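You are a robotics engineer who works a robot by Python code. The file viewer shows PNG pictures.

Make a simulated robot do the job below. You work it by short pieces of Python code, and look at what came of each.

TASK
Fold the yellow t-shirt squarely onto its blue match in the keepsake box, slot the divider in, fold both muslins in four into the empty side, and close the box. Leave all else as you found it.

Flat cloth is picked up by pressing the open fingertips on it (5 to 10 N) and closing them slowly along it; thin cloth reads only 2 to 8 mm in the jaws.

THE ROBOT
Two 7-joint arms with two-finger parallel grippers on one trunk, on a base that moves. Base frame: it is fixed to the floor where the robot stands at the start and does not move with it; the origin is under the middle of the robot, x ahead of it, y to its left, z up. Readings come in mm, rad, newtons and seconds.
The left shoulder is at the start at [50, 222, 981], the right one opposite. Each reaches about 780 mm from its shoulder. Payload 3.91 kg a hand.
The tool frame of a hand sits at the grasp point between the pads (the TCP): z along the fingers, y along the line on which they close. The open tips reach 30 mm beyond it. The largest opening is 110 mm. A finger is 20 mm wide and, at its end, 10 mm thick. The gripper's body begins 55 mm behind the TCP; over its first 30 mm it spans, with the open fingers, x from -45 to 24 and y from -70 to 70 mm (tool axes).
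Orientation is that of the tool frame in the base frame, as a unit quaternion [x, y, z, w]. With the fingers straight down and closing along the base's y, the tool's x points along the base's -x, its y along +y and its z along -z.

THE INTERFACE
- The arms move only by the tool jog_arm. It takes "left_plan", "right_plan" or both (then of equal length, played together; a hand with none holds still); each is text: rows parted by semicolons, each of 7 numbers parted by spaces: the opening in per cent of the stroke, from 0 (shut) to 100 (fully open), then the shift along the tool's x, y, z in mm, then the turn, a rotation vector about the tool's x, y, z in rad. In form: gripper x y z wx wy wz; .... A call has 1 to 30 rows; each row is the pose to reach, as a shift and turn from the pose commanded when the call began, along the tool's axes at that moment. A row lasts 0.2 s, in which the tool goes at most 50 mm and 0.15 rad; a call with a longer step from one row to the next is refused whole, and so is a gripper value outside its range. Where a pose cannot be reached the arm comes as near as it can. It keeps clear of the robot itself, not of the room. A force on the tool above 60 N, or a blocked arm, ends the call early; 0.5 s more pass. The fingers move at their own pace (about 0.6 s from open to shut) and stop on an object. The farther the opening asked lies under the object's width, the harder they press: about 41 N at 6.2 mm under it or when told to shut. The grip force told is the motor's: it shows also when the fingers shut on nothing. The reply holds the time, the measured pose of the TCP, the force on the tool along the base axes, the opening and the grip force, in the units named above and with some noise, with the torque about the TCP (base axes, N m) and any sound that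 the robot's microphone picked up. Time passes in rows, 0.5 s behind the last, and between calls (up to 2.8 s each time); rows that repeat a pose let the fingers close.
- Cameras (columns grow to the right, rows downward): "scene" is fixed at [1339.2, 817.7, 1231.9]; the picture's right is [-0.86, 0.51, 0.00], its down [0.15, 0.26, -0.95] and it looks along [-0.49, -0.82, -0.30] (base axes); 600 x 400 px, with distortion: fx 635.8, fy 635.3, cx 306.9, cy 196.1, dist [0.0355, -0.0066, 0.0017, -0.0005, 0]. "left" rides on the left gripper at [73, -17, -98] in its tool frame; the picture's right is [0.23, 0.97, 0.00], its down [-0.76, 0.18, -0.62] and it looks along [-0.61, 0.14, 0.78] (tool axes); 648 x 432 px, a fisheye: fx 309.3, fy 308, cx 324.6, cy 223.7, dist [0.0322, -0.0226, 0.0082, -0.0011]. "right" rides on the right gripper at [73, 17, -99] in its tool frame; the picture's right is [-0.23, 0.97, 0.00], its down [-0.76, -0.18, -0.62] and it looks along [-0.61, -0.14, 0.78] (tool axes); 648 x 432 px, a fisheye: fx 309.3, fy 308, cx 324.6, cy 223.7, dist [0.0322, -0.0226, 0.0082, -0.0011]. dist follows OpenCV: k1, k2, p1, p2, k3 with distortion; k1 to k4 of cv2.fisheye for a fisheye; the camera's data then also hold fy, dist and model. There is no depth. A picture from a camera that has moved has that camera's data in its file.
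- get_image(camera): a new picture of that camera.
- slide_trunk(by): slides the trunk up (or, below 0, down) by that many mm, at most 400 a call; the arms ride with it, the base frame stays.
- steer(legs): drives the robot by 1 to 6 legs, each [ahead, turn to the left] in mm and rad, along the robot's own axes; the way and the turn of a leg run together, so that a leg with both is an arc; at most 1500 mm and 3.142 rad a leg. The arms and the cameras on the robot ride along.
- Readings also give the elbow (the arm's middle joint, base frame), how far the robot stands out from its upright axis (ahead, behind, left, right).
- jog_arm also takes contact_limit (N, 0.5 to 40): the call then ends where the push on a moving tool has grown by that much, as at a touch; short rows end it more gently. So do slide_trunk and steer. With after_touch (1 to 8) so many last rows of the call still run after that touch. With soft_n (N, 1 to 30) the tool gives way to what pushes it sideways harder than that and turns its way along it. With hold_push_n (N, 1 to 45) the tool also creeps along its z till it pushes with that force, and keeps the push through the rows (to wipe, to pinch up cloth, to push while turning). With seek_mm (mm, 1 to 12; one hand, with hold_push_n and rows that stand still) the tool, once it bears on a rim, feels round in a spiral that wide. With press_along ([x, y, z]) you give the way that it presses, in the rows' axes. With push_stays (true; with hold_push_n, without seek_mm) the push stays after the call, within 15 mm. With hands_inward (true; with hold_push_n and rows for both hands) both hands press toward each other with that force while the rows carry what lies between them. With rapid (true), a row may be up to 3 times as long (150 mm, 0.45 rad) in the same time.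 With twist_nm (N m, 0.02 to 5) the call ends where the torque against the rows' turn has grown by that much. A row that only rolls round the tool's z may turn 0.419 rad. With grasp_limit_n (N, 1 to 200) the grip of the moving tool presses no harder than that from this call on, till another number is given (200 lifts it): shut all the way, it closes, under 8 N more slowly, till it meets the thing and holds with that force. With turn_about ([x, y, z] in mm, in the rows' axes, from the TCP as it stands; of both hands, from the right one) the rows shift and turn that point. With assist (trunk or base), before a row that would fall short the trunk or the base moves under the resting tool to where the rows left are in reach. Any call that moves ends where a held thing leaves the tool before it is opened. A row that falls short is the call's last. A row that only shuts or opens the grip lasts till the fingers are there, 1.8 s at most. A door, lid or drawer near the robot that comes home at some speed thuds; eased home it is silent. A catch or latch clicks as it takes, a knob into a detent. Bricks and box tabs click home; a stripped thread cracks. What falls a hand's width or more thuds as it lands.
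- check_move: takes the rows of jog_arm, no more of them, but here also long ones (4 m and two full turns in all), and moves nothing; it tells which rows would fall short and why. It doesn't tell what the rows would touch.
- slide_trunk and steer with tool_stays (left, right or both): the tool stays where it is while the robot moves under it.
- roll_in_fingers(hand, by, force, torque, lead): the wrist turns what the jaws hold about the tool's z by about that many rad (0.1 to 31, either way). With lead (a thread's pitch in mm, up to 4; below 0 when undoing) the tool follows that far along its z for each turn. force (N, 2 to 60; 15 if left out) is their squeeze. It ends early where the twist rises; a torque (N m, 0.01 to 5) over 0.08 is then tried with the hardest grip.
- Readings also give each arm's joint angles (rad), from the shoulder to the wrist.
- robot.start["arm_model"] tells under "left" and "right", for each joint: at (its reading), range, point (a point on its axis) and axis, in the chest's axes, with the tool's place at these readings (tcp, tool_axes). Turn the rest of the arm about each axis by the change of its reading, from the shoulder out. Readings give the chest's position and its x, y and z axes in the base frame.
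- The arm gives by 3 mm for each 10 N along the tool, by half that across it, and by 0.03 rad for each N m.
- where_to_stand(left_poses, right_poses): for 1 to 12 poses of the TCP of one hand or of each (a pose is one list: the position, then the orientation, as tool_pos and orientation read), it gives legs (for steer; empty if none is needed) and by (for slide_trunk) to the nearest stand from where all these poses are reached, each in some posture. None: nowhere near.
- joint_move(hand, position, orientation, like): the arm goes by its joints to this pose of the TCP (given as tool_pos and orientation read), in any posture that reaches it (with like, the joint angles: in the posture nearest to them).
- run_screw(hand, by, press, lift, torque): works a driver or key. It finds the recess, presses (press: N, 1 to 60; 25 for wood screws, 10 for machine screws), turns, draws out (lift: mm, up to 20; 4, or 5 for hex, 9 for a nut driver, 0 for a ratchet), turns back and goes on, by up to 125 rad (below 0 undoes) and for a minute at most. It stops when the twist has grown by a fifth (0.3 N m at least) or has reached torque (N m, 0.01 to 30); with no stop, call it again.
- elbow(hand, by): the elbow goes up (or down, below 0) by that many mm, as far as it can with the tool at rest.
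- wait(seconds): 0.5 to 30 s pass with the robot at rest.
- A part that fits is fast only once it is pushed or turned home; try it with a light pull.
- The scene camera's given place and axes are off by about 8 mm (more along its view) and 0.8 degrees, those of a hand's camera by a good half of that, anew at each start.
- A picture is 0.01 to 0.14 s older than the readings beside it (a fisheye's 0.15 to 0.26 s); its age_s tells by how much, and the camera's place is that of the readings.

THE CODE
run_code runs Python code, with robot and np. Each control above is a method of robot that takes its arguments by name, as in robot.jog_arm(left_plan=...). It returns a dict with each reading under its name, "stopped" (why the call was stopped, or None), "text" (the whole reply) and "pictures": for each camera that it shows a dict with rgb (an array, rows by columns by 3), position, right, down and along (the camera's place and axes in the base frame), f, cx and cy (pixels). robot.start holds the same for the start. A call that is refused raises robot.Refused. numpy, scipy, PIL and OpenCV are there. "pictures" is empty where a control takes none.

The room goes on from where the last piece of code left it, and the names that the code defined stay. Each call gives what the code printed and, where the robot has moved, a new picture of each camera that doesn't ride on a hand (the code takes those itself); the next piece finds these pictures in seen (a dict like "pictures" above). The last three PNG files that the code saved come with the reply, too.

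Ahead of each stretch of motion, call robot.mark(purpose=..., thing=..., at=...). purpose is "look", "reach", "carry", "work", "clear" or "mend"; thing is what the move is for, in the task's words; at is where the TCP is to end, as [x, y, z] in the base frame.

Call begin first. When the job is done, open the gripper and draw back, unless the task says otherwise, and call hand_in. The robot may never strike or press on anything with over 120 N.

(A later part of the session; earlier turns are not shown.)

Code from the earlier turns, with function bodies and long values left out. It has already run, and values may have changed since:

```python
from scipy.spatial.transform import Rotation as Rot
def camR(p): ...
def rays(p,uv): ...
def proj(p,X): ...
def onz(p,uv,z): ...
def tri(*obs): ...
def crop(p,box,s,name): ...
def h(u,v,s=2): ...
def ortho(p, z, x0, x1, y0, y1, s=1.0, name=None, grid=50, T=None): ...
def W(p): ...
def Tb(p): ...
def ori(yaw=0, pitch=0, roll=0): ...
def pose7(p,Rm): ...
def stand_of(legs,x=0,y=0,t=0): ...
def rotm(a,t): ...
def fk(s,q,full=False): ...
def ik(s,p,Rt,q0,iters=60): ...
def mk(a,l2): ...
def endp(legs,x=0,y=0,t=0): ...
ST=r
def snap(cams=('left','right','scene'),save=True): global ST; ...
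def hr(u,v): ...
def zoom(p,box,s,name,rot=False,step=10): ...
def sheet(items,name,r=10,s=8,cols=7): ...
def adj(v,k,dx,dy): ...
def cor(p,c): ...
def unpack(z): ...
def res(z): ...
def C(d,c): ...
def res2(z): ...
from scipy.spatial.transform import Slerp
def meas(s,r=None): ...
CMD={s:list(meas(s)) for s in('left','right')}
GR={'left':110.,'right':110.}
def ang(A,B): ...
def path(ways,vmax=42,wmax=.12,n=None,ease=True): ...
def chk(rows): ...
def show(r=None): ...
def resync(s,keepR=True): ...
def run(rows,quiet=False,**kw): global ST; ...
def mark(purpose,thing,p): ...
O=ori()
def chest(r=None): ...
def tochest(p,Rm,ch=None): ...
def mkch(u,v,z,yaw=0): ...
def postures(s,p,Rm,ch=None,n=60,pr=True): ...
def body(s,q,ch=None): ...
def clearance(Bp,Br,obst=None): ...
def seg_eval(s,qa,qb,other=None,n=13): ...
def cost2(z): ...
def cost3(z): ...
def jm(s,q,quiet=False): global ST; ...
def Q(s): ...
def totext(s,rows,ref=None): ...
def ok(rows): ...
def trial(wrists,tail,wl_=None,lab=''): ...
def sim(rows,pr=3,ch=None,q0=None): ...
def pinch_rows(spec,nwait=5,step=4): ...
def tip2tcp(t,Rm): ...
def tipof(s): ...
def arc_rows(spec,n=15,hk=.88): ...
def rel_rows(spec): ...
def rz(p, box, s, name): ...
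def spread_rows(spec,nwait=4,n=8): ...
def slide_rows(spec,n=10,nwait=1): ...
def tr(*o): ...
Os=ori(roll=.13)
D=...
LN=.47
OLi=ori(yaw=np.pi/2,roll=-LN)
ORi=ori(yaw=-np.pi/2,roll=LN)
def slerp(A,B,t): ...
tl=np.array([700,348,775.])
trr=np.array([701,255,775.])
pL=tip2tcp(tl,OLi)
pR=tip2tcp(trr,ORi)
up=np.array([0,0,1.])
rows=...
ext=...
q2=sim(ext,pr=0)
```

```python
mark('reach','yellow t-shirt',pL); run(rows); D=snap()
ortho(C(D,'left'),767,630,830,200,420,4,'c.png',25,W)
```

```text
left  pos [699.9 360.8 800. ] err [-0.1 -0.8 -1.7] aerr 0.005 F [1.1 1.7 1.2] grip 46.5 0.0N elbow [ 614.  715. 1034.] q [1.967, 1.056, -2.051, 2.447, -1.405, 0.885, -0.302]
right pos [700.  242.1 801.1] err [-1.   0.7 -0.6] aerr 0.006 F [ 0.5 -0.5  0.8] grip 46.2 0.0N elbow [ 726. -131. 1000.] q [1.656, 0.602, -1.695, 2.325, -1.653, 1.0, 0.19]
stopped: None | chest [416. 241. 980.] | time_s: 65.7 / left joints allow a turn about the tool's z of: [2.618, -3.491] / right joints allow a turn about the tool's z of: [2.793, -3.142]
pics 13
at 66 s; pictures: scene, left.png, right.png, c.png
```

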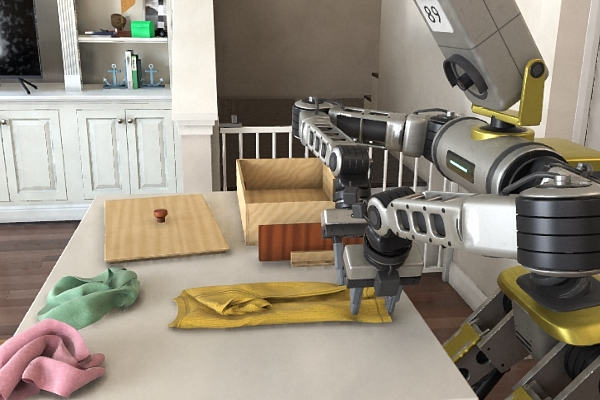

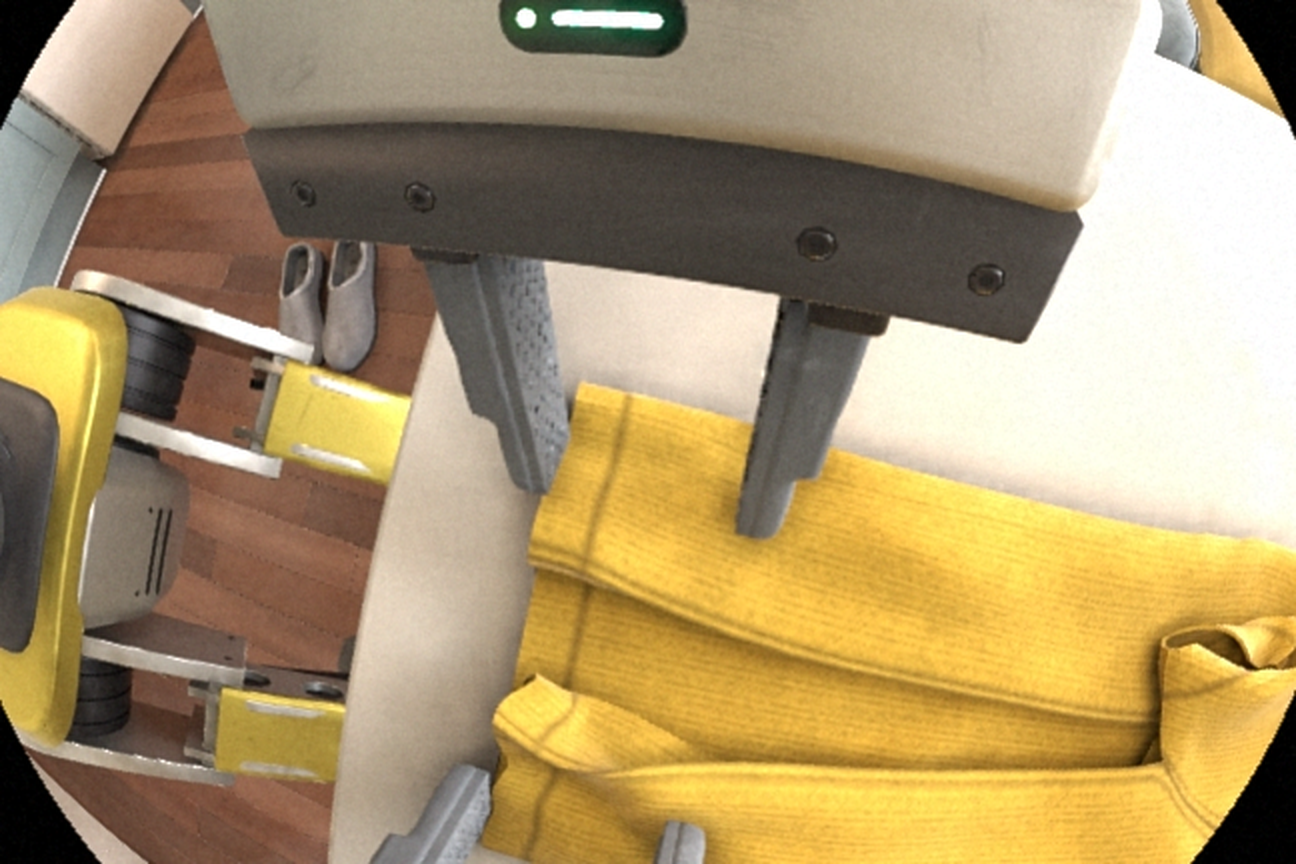

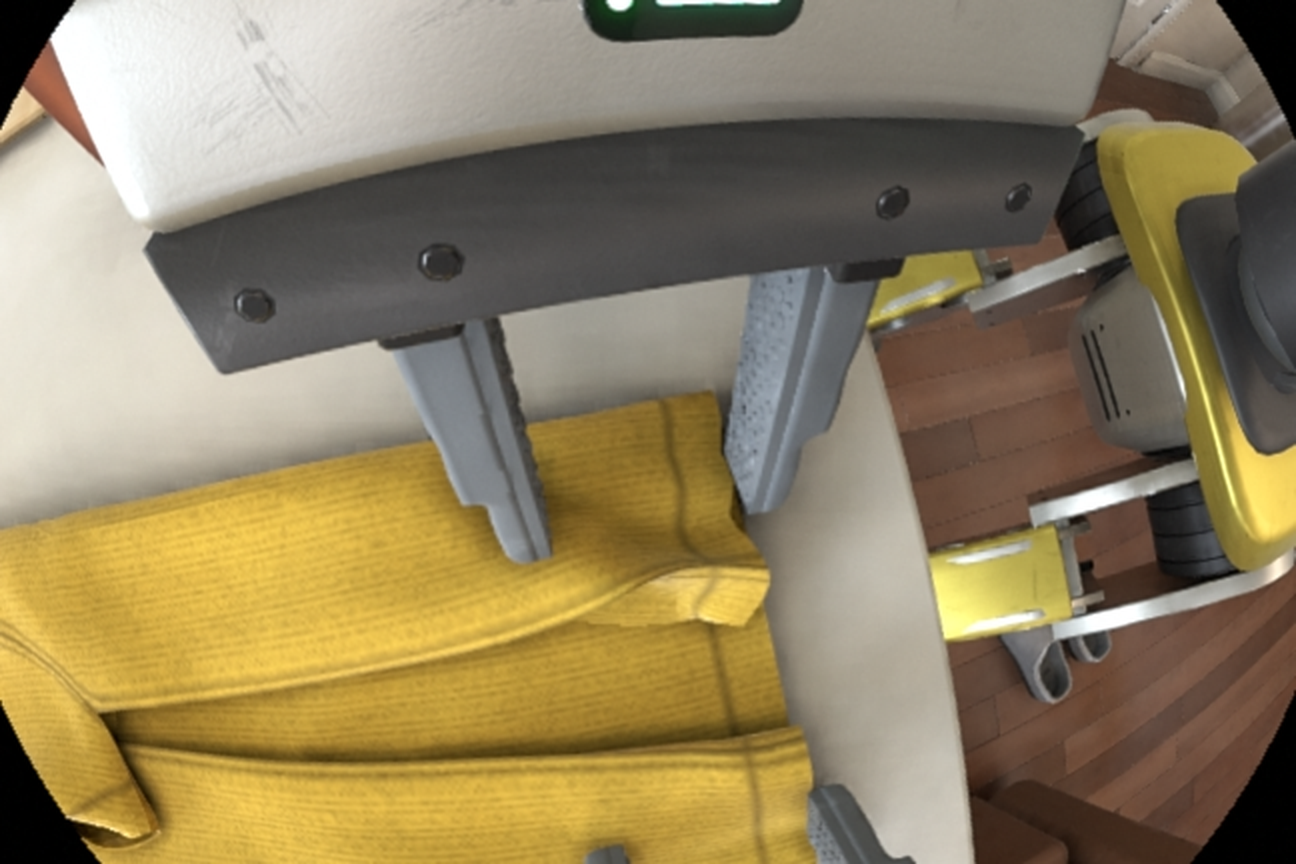

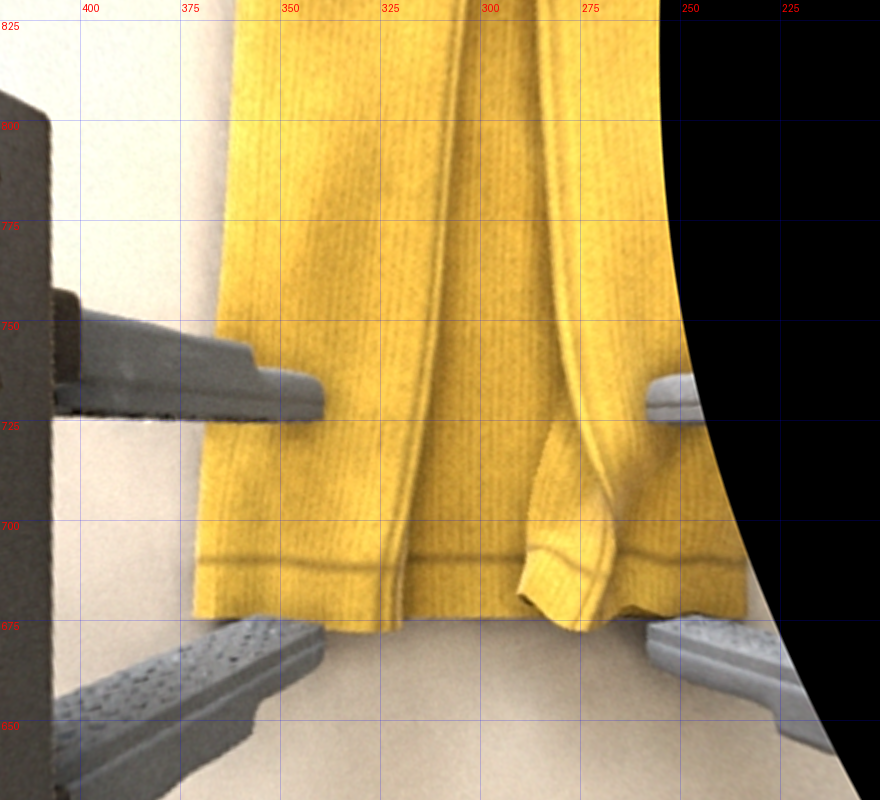

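```python
pr={}
for s in('left','right'):
    p,Rm=CMD[s]; l=[(p+[4,0,2],Rm,46),(p+[7,0,1],Rm,46)]
    pr[s]=l
run(pr,quiet=True)
dn=[float(x) for x in -OLi[2]]
run(pinch_rows({'left':[1,0,0],'right':[1,0,0]},nwait=5,step=3.3),hold_push_n=9,press_along=dn); D=snap()
```

```text
left  pos [726.2 361.  793.3] err [-0.8 -0.6 -9.4] aerr 0.006 F [-2.6  1.9  9.1] grip 6.9 19.6N elbow [ 625.  709. 1031.] q [1.922, 1.019, -2.035, 2.344, -1.377, 0.88, -0.382]
right pos [726.6 241.9 793.8] err [-1.4  0.4 -8.9] aerr 0.010 F [-2.2  1.9  7.7] grip 4.3 41.0N elbow [ 725. -133.  992.] q [1.625, 0.611, -1.696, 2.236, -1.628, 0.99, 0.073]
stopped: None | chest [415. 241. 980.] | time_s: 70.8 / left joints allow a turn about the tool's z of: [2.618, -3.491] / right joints allow a turn about the tool's z of: [2.967, -2.967]
pics 14
at 72 s; pictures: scene, left.png, right.png
```

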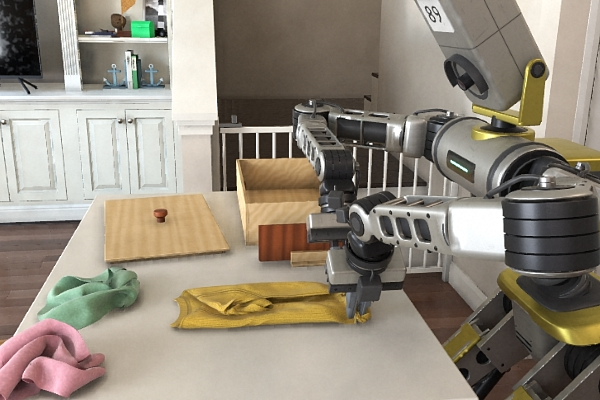

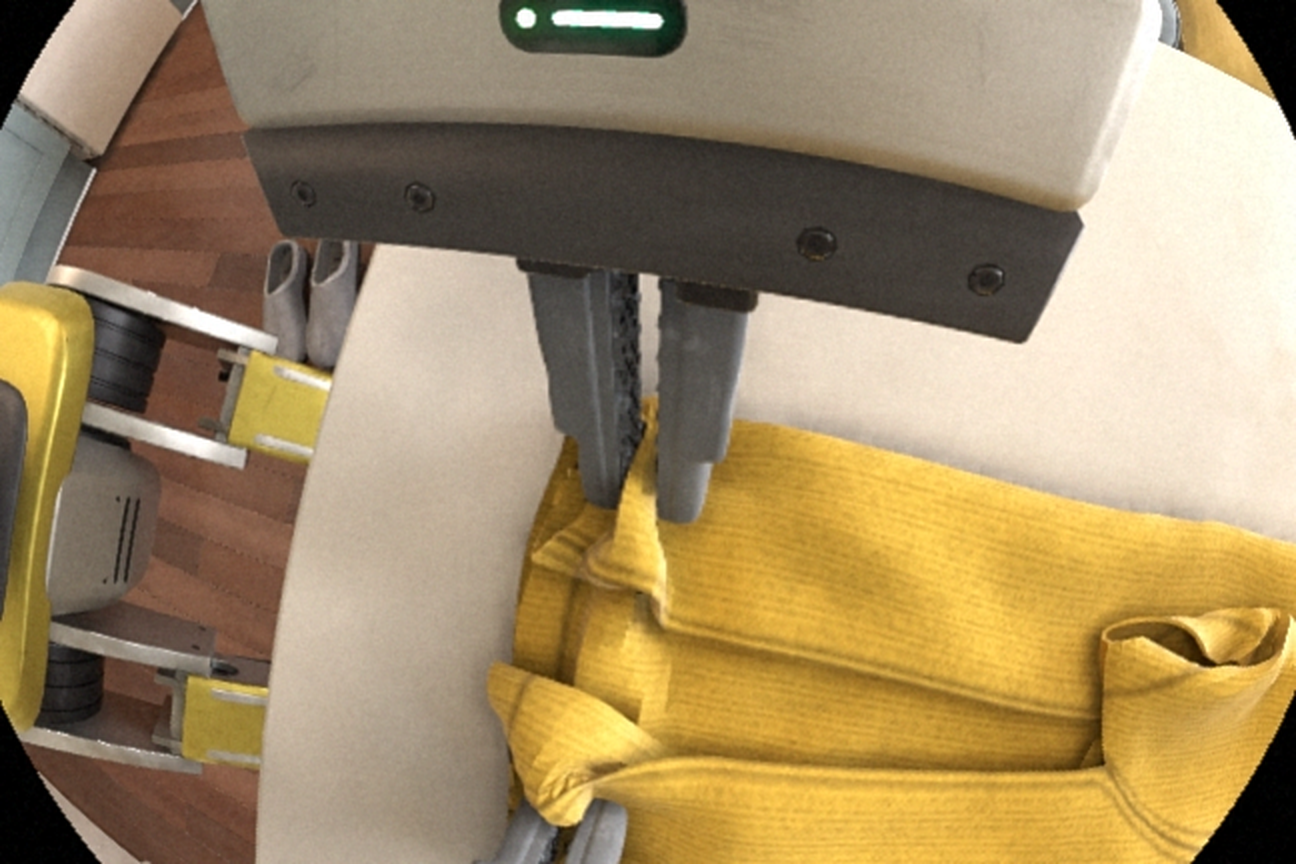

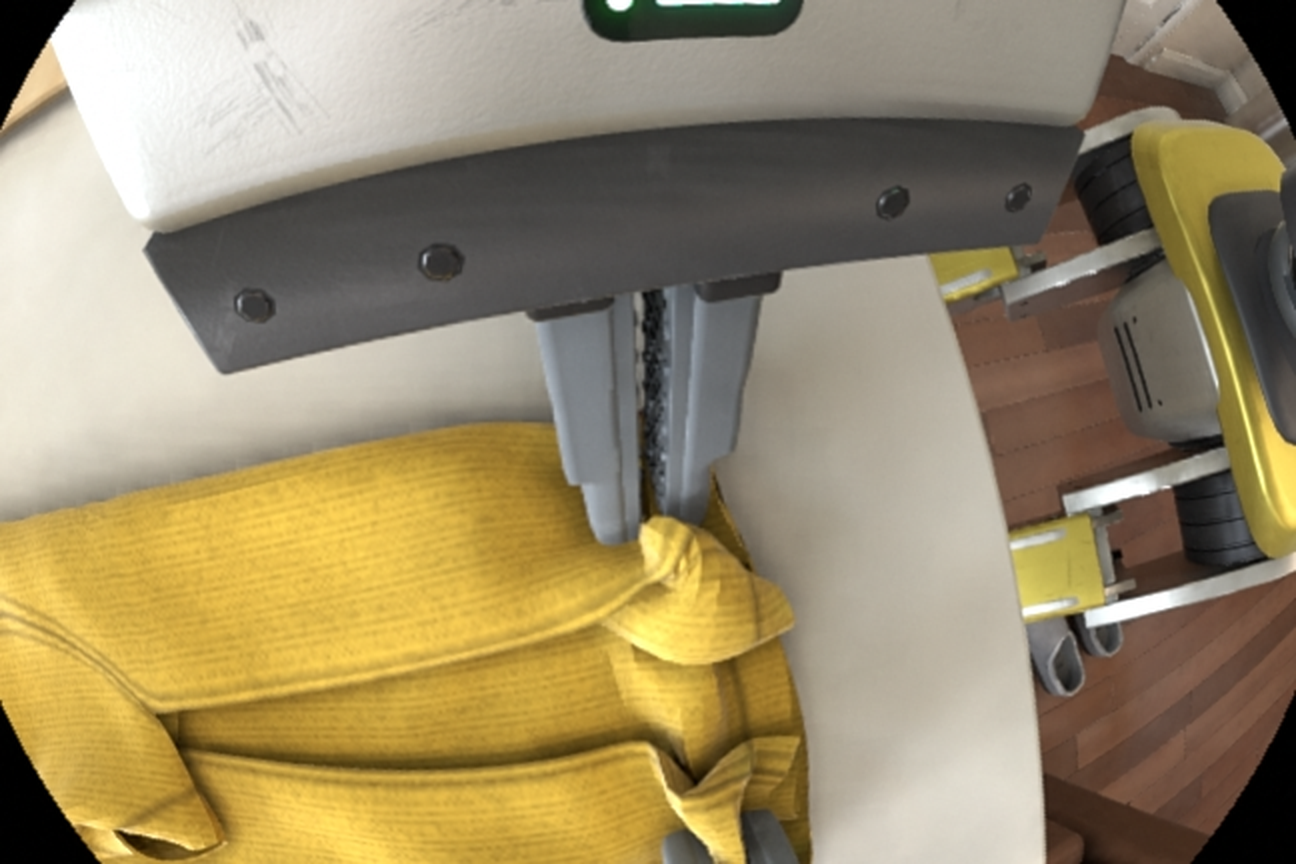

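```python
print(tipof('left'),tipof('right'))
rows=arc_rows({'left':([973,345,786],OLi,108),'right':([973,250,786],ORi,108)},n=18)
if ok(rows):
    mark('work','yellow t-shirt',rows['left'][-1][0]); run(rows); D=snap()
```

```text
[727.   342.84 765.84] [728.   259.52 767.11]
check 18 rows: every row is in reach
left  pos [973.3 363.3 810.7] err [ 0.3  4.7 -2. ] aerr 0.003 F [2.1 0.5 1.3] grip 6.9 19.3N elbow [ 728.  598. 1012.] q [1.71, 0.524, -1.831, 1.175, -0.972, 1.189, -1.065]
right pos [972.5 232.4 808.2] err [-0.5 -4.  -4.5] aerr 0.005 F [1.1 1.2 1.4] grip 4.3 40.8N elbow [759. -48. 974.] q [1.548, 0.305, -1.539, 1.101, -1.26, 1.246, -0.817]
stopped: None | chest [416. 241. 980.] | time_s: 79.2 / left joints allow a turn about the tool's z of: [1.92, -4.363] / right joints allow a turn about the tool's z of: [4.189, -2.094]
resync left
resync right
pics 15
at 81 s; pictures: scene, left.png, right.png
```

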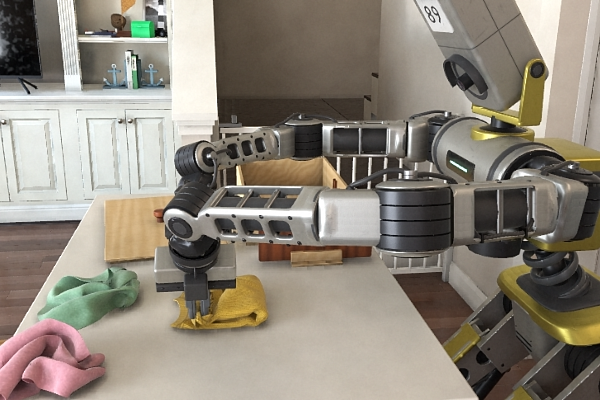

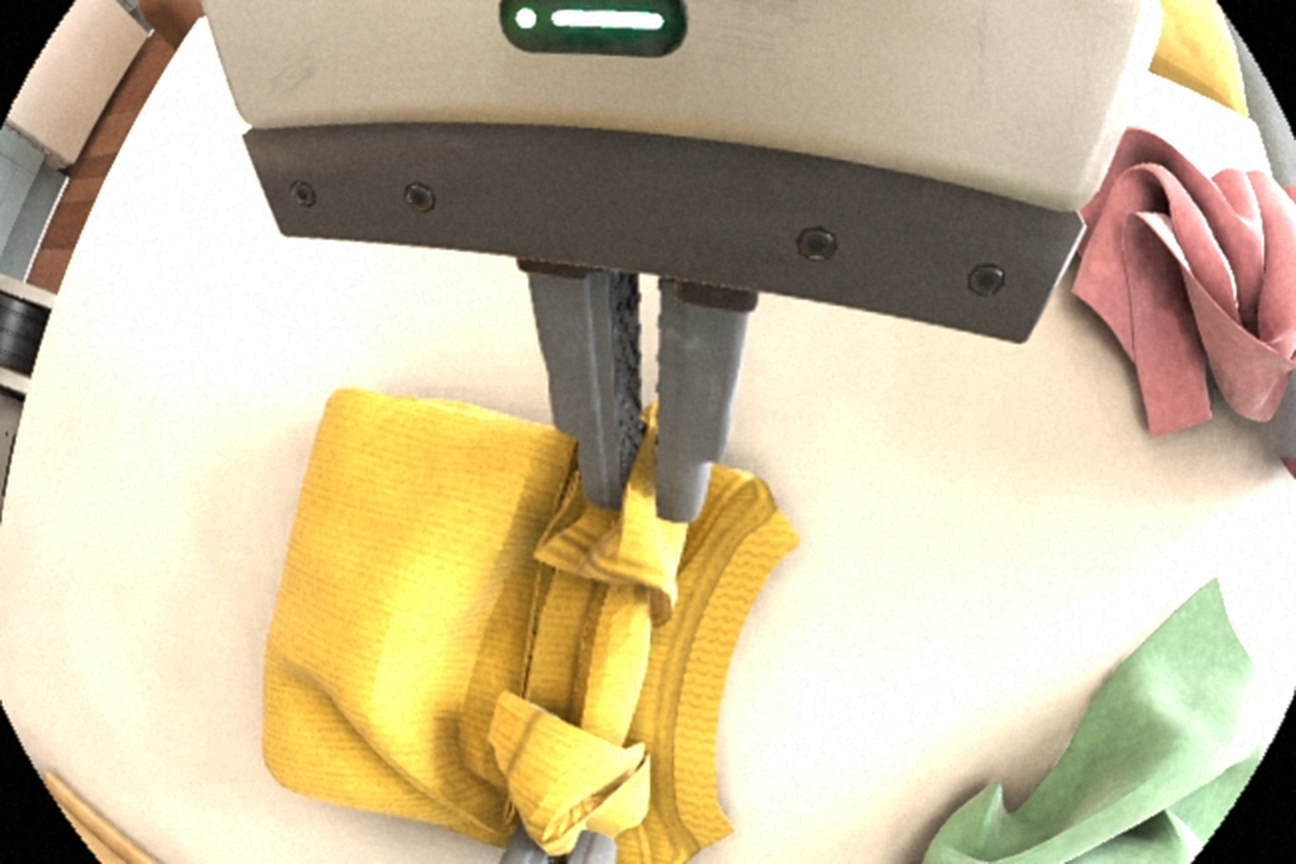

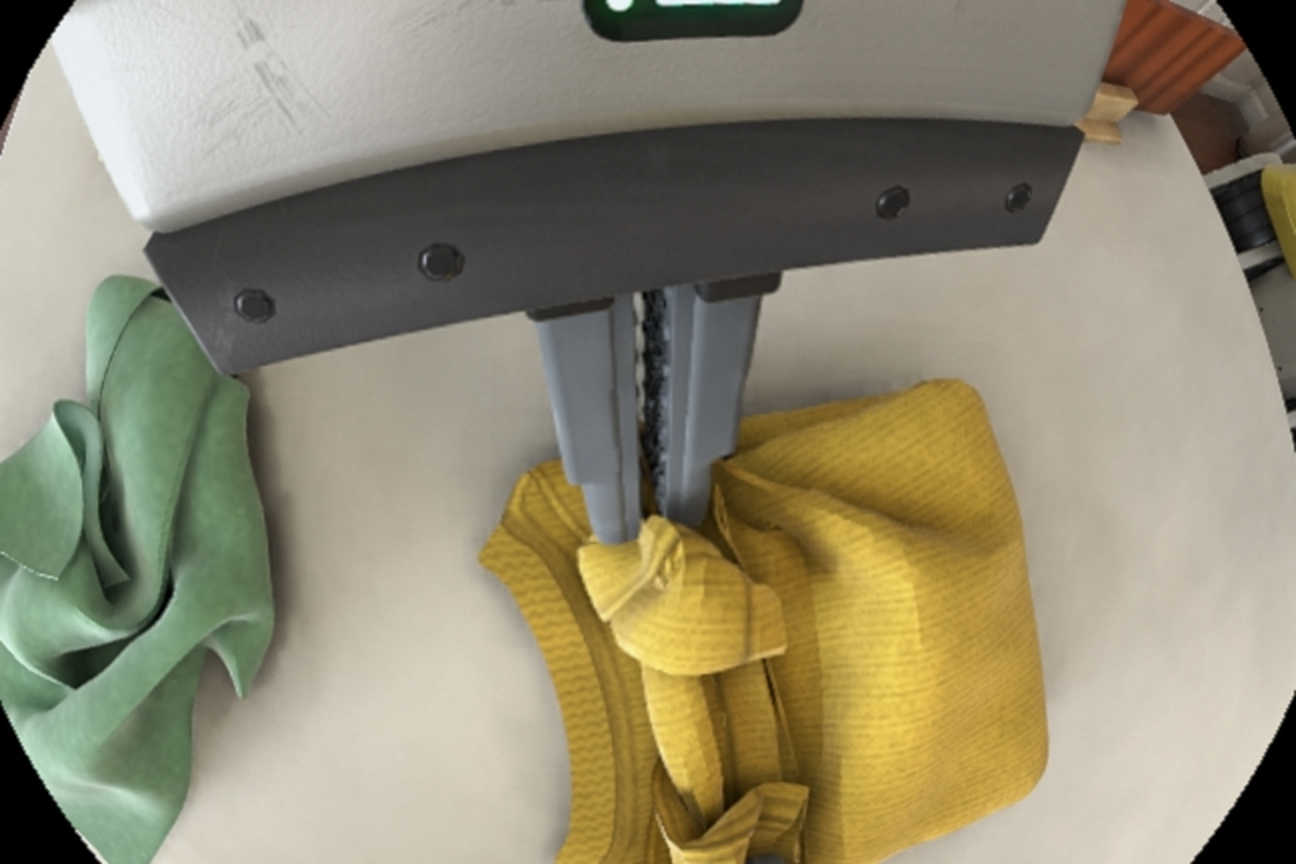

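```python
def run(rows,quiet=False,**kw):
    global ST
    n=len(next(iter(rows.values()))); k=int(np.ceil(n/30)); cuts=np.linspace(0,n,k+1).round().astype(int)
    for a,b in zip(cuts[:-1],cuts[1:]):
        Rs={s:CMD[s][1] for s in rows}
        r=robot.jog_arm(**{s+'_plan':totext(s,rows[s][a:b]) for s in rows},**kw); ST=r
        for s in rows:
            p,Rm,g=rows[s][b-1]; CMD[s]=[np.array(p,float),Rm]; GR[s]=g
        if r['stopped']: break
    if not quiet or r['stopped']: show()
    for s in rows:
        p,Rm=meas(s); F=Tb(r[s+'_wrist_force'])
        if 'hold_push_n' in kw and not r['stopped']:
            z=Rs[s]@np.array(kw['press_along']) if 'press_along' in kw else CMD[s][1][:,2]
            CMD[s][0]=CMD[s][0]+z*((p-CMD[s][0])@z+.1*max(0,-F@z))
        elif r['stopped'] or np.linalg.norm(p-CMD[s][0])>3.5+.3*np.linalg.norm(F) or ang(Rm,CMD[s][1])>.03:
            print('resync',s); resync(s,keepR=not r['stopped'])
    return r
ortho(C(D,'left'),775,820,1050,200,400,4,'a.png',25,W)
ortho(C(D,'right'),775,820,1050,200,400,4,'b.png',25,W)
zoom(D['scene'],(150,260,300,350),8,'c.png')
```

```text
at 81 s; pictures: a.png, b.png, c.png
```

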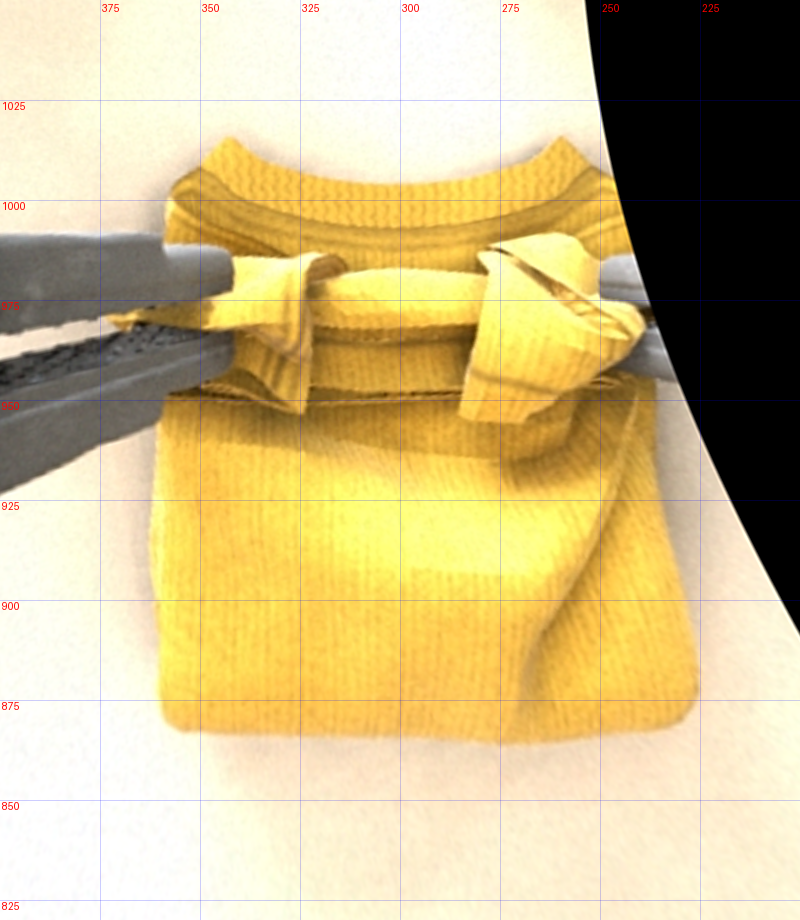

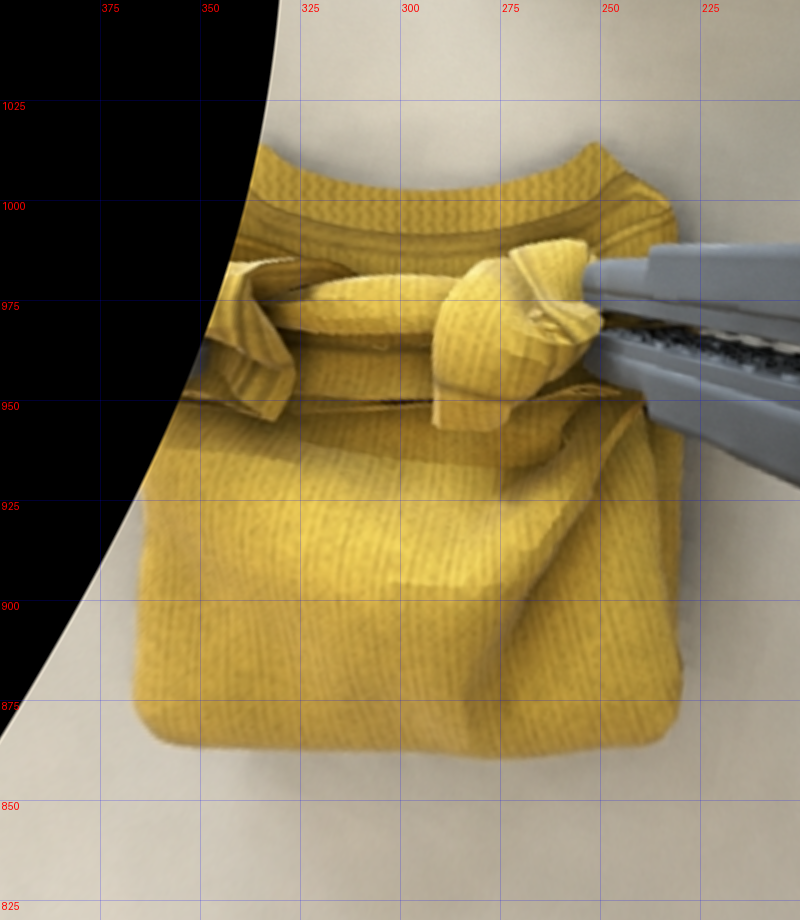

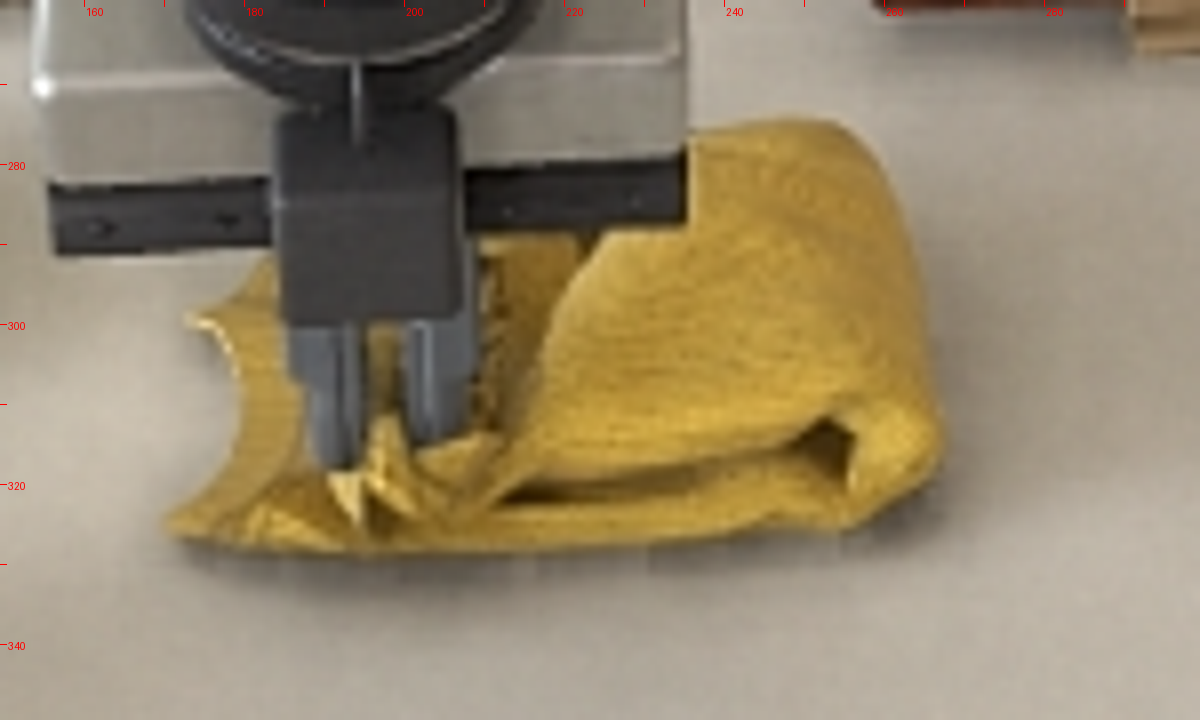

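```python
seq=[([-2,0,12],0),([-9,0,26],0),([-17,0,26],0),([-22,0,14],0),([-22,0,3],0),([-22,0,2],0),([-22,0,2],18),([-21,0,4],20),([-19,0,12],20),([-19,0,26],20),([-22,0,40],20)]
rows=rel_rows({'left':seq,'right':seq})
if ok(rows):
    mark('work','yellow t-shirt',rows['left'][5][0]); run(rows); D=snap()
    zoom(D['scene'],(150,260,300,350),8,'c.png')
```

```text
check 11 rows: every row is in reach
left  pos [950.6 363.5 850. ] err [-0.7  0.2 -0.7] aerr 0.004 F [1.7 1.7 0.7] grip 20.8 0.1N elbow [ 714.  616. 1036.] q [1.806, 0.59, -1.833, 1.314, -0.963, 1.211, -0.976]
right pos [950.4 231.9 848.3] err [-0.2 -0.4  0.1] aerr 0.005 F [ 0.3  1.  -1.6] grip 21.1 0.0N elbow [754. -64. 995.] q [1.616, 0.36, -1.518, 1.237, -1.251, 1.29, -0.709]
stopped: None | chest [416. 241. 981.] | time_s: 84.5 / left joints allow a turn about the tool's z of: [2.094, -4.363] / right joints allow a turn about the tool's z of: [4.189, -2.269]
pics 16
at 85 s; pictures: scene, left.png, right.png, c.png
```

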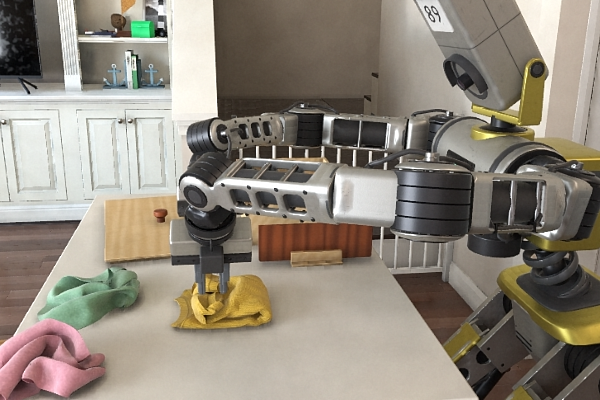

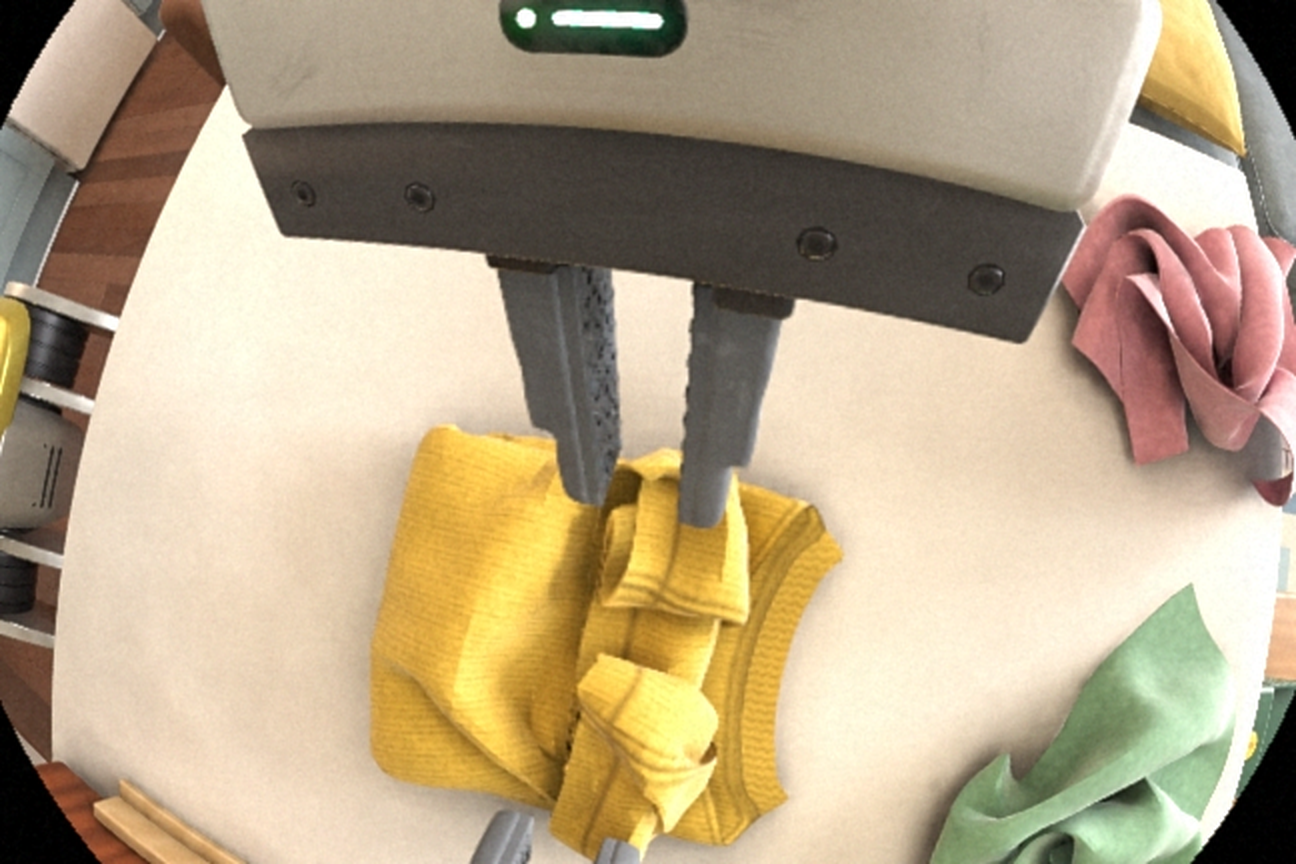

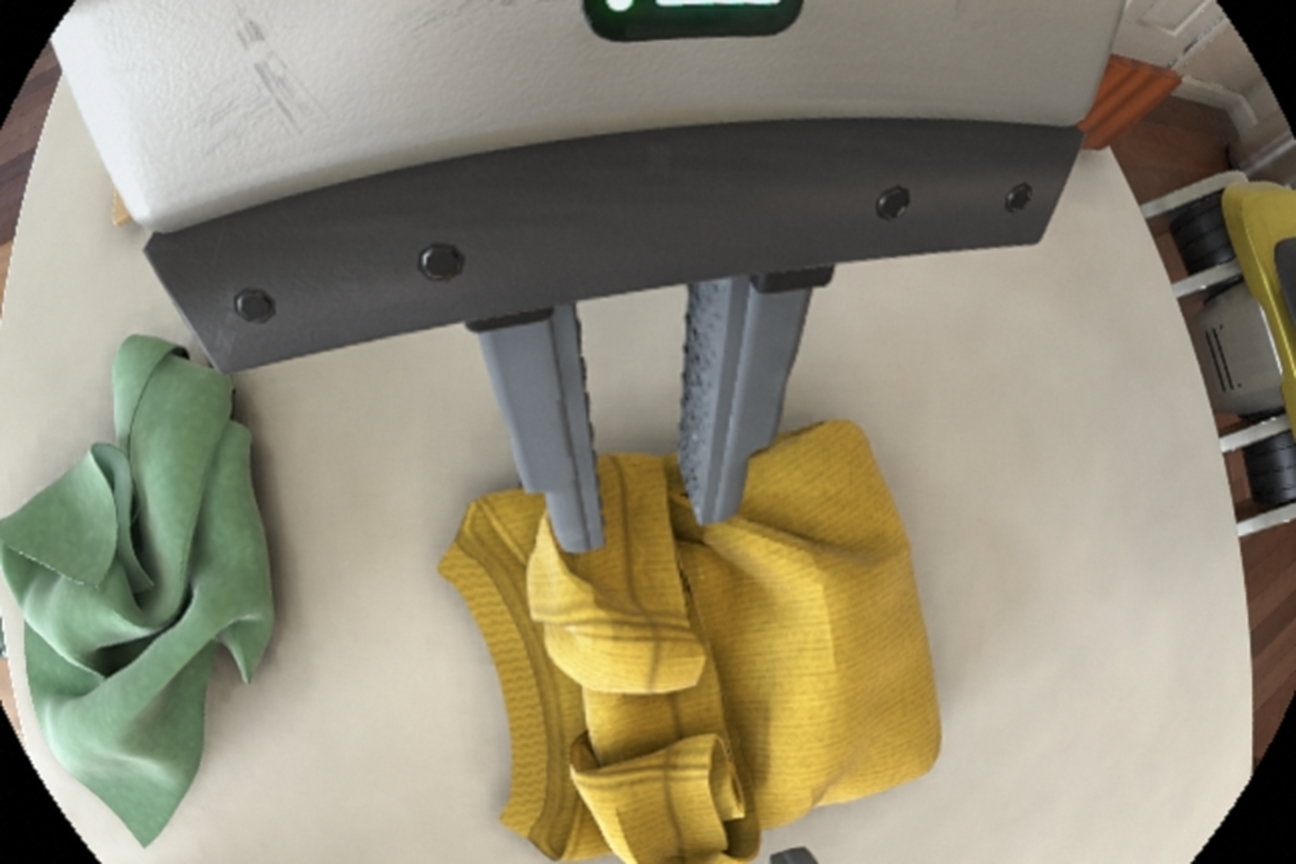

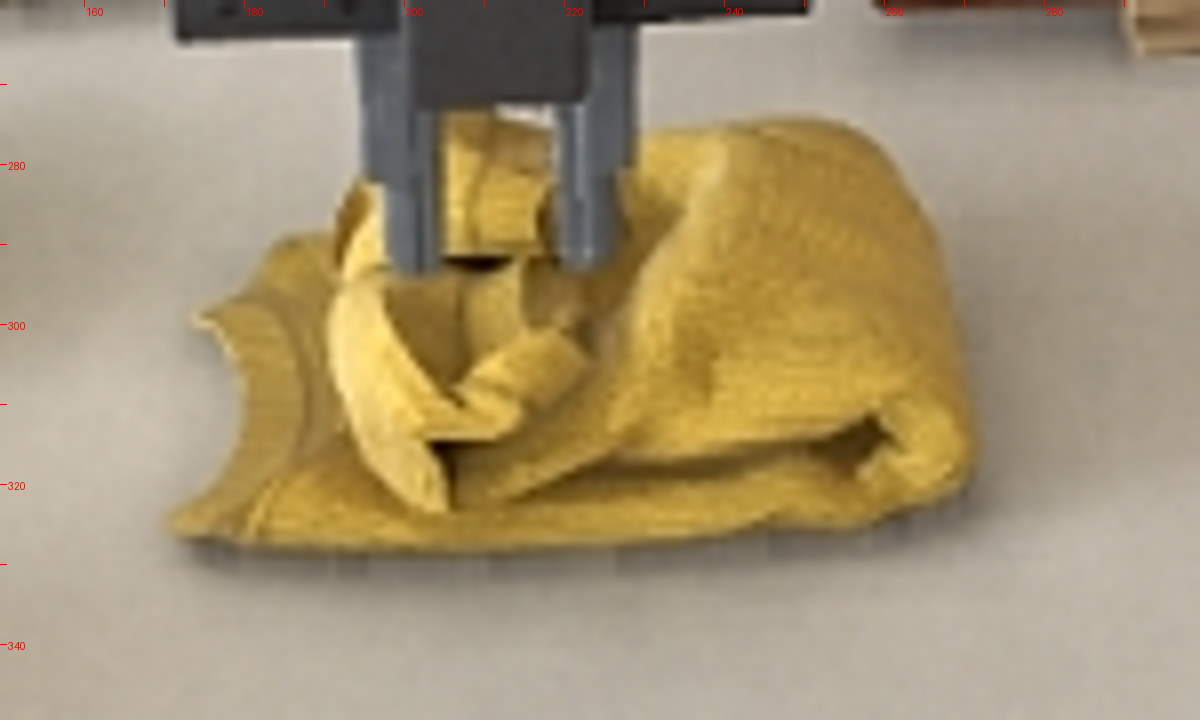

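```python
Tp=Rot.from_euler('y',-.1).as_matrix()
OLs,ORs=Tp@OLi,Tp@ORi; dU=Tp@np.array([1.,0,0])
rows=path({'left':[(tip2tcp([912,342,822],OLs),OLs,0),(tip2tcp([898,341,805],OLs),OLs,0),(tip2tcp([898,341,782],OLs),OLs,0)],
           'right':[(tip2tcp([912,255,822],ORs),ORs,0),(tip2tcp([898,256,805],ORs),ORs,0),(tip2tcp([898,256,782],ORs),ORs,0)]},vmax=30)
sp={s:[(rows[s][-1][0]+dU*g/2,rows[s][-1][1],g) for g in (50,104)] for s in rows}
if ok({s:rows[s]+sp[s] for s in rows}):
    mark('work','yellow t-shirt',rows['left'][-1][0]); run(rows)
    run(spread_rows({'left':(dU,104),'right':(dU,104)},nwait=5,n=12),hold_push_n=7,press_along=[float(x) for x in -OLi[2]]); D=snap()
    zoom(D['scene'],(150,260,300,350),8,'c.png')
```

```text
check 7 rows: every row is in reach
left  pos [895.2 354.8 807.6] err [-0.2  0.2 -1. ] aerr 0.001 F [0.4 1.4 1.1] grip 0.0 32.4N elbow [ 689.  652. 1032.] q [1.82, 0.737, -1.925, 1.707, -1.15, 0.948, -0.789]
right pos [895.1 241.9 808.7] err [-0.2 -0.5  0.1] aerr 0.003 F [ 0.5 -0.4  1.3] grip 0.0 31.4N elbow [742. -99. 988.] q [1.602, 0.483, -1.623, 1.625, -1.429, 1.063, -0.475]
stopped: None | chest [416. 241. 981.] | time_s: 86.4 / left joints allow a turn about the tool's z of: [2.269, -4.189] / right joints allow a turn about the tool's z of: [4.189, -2.443]
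left  pos [947.2 354.4 803.2] err [  0.1  -0.2 -10.6] aerr 0.013 F [-0.9  2.8  5.1] grip 104.0 0.4N elbow [ 713.  622. 1017.] q [1.737, 0.618, -1.864, 1.422, -1.075, 1.026, -0.949]
right pos [946.2 242.1 805.7] err [-0.8 -0.3 -8.1] aerr 0.016 F [-2.9 -0.2  5.9] grip 104.0 1.4N elbow [753. -71. 978.] q [1.564, 0.384, -1.585, 1.344, -1.354, 1.117, -0.672]
stopped: None | chest [415. 241. 981.] | time_s: 90.2 / left joints allow a turn about the tool's z of: [2.094, -4.363] / right joints allow a turn about the tool's z of: [4.189, -2.269]
pics 17
at 90 s; pictures: scene, left.png, right.png, c.png
```

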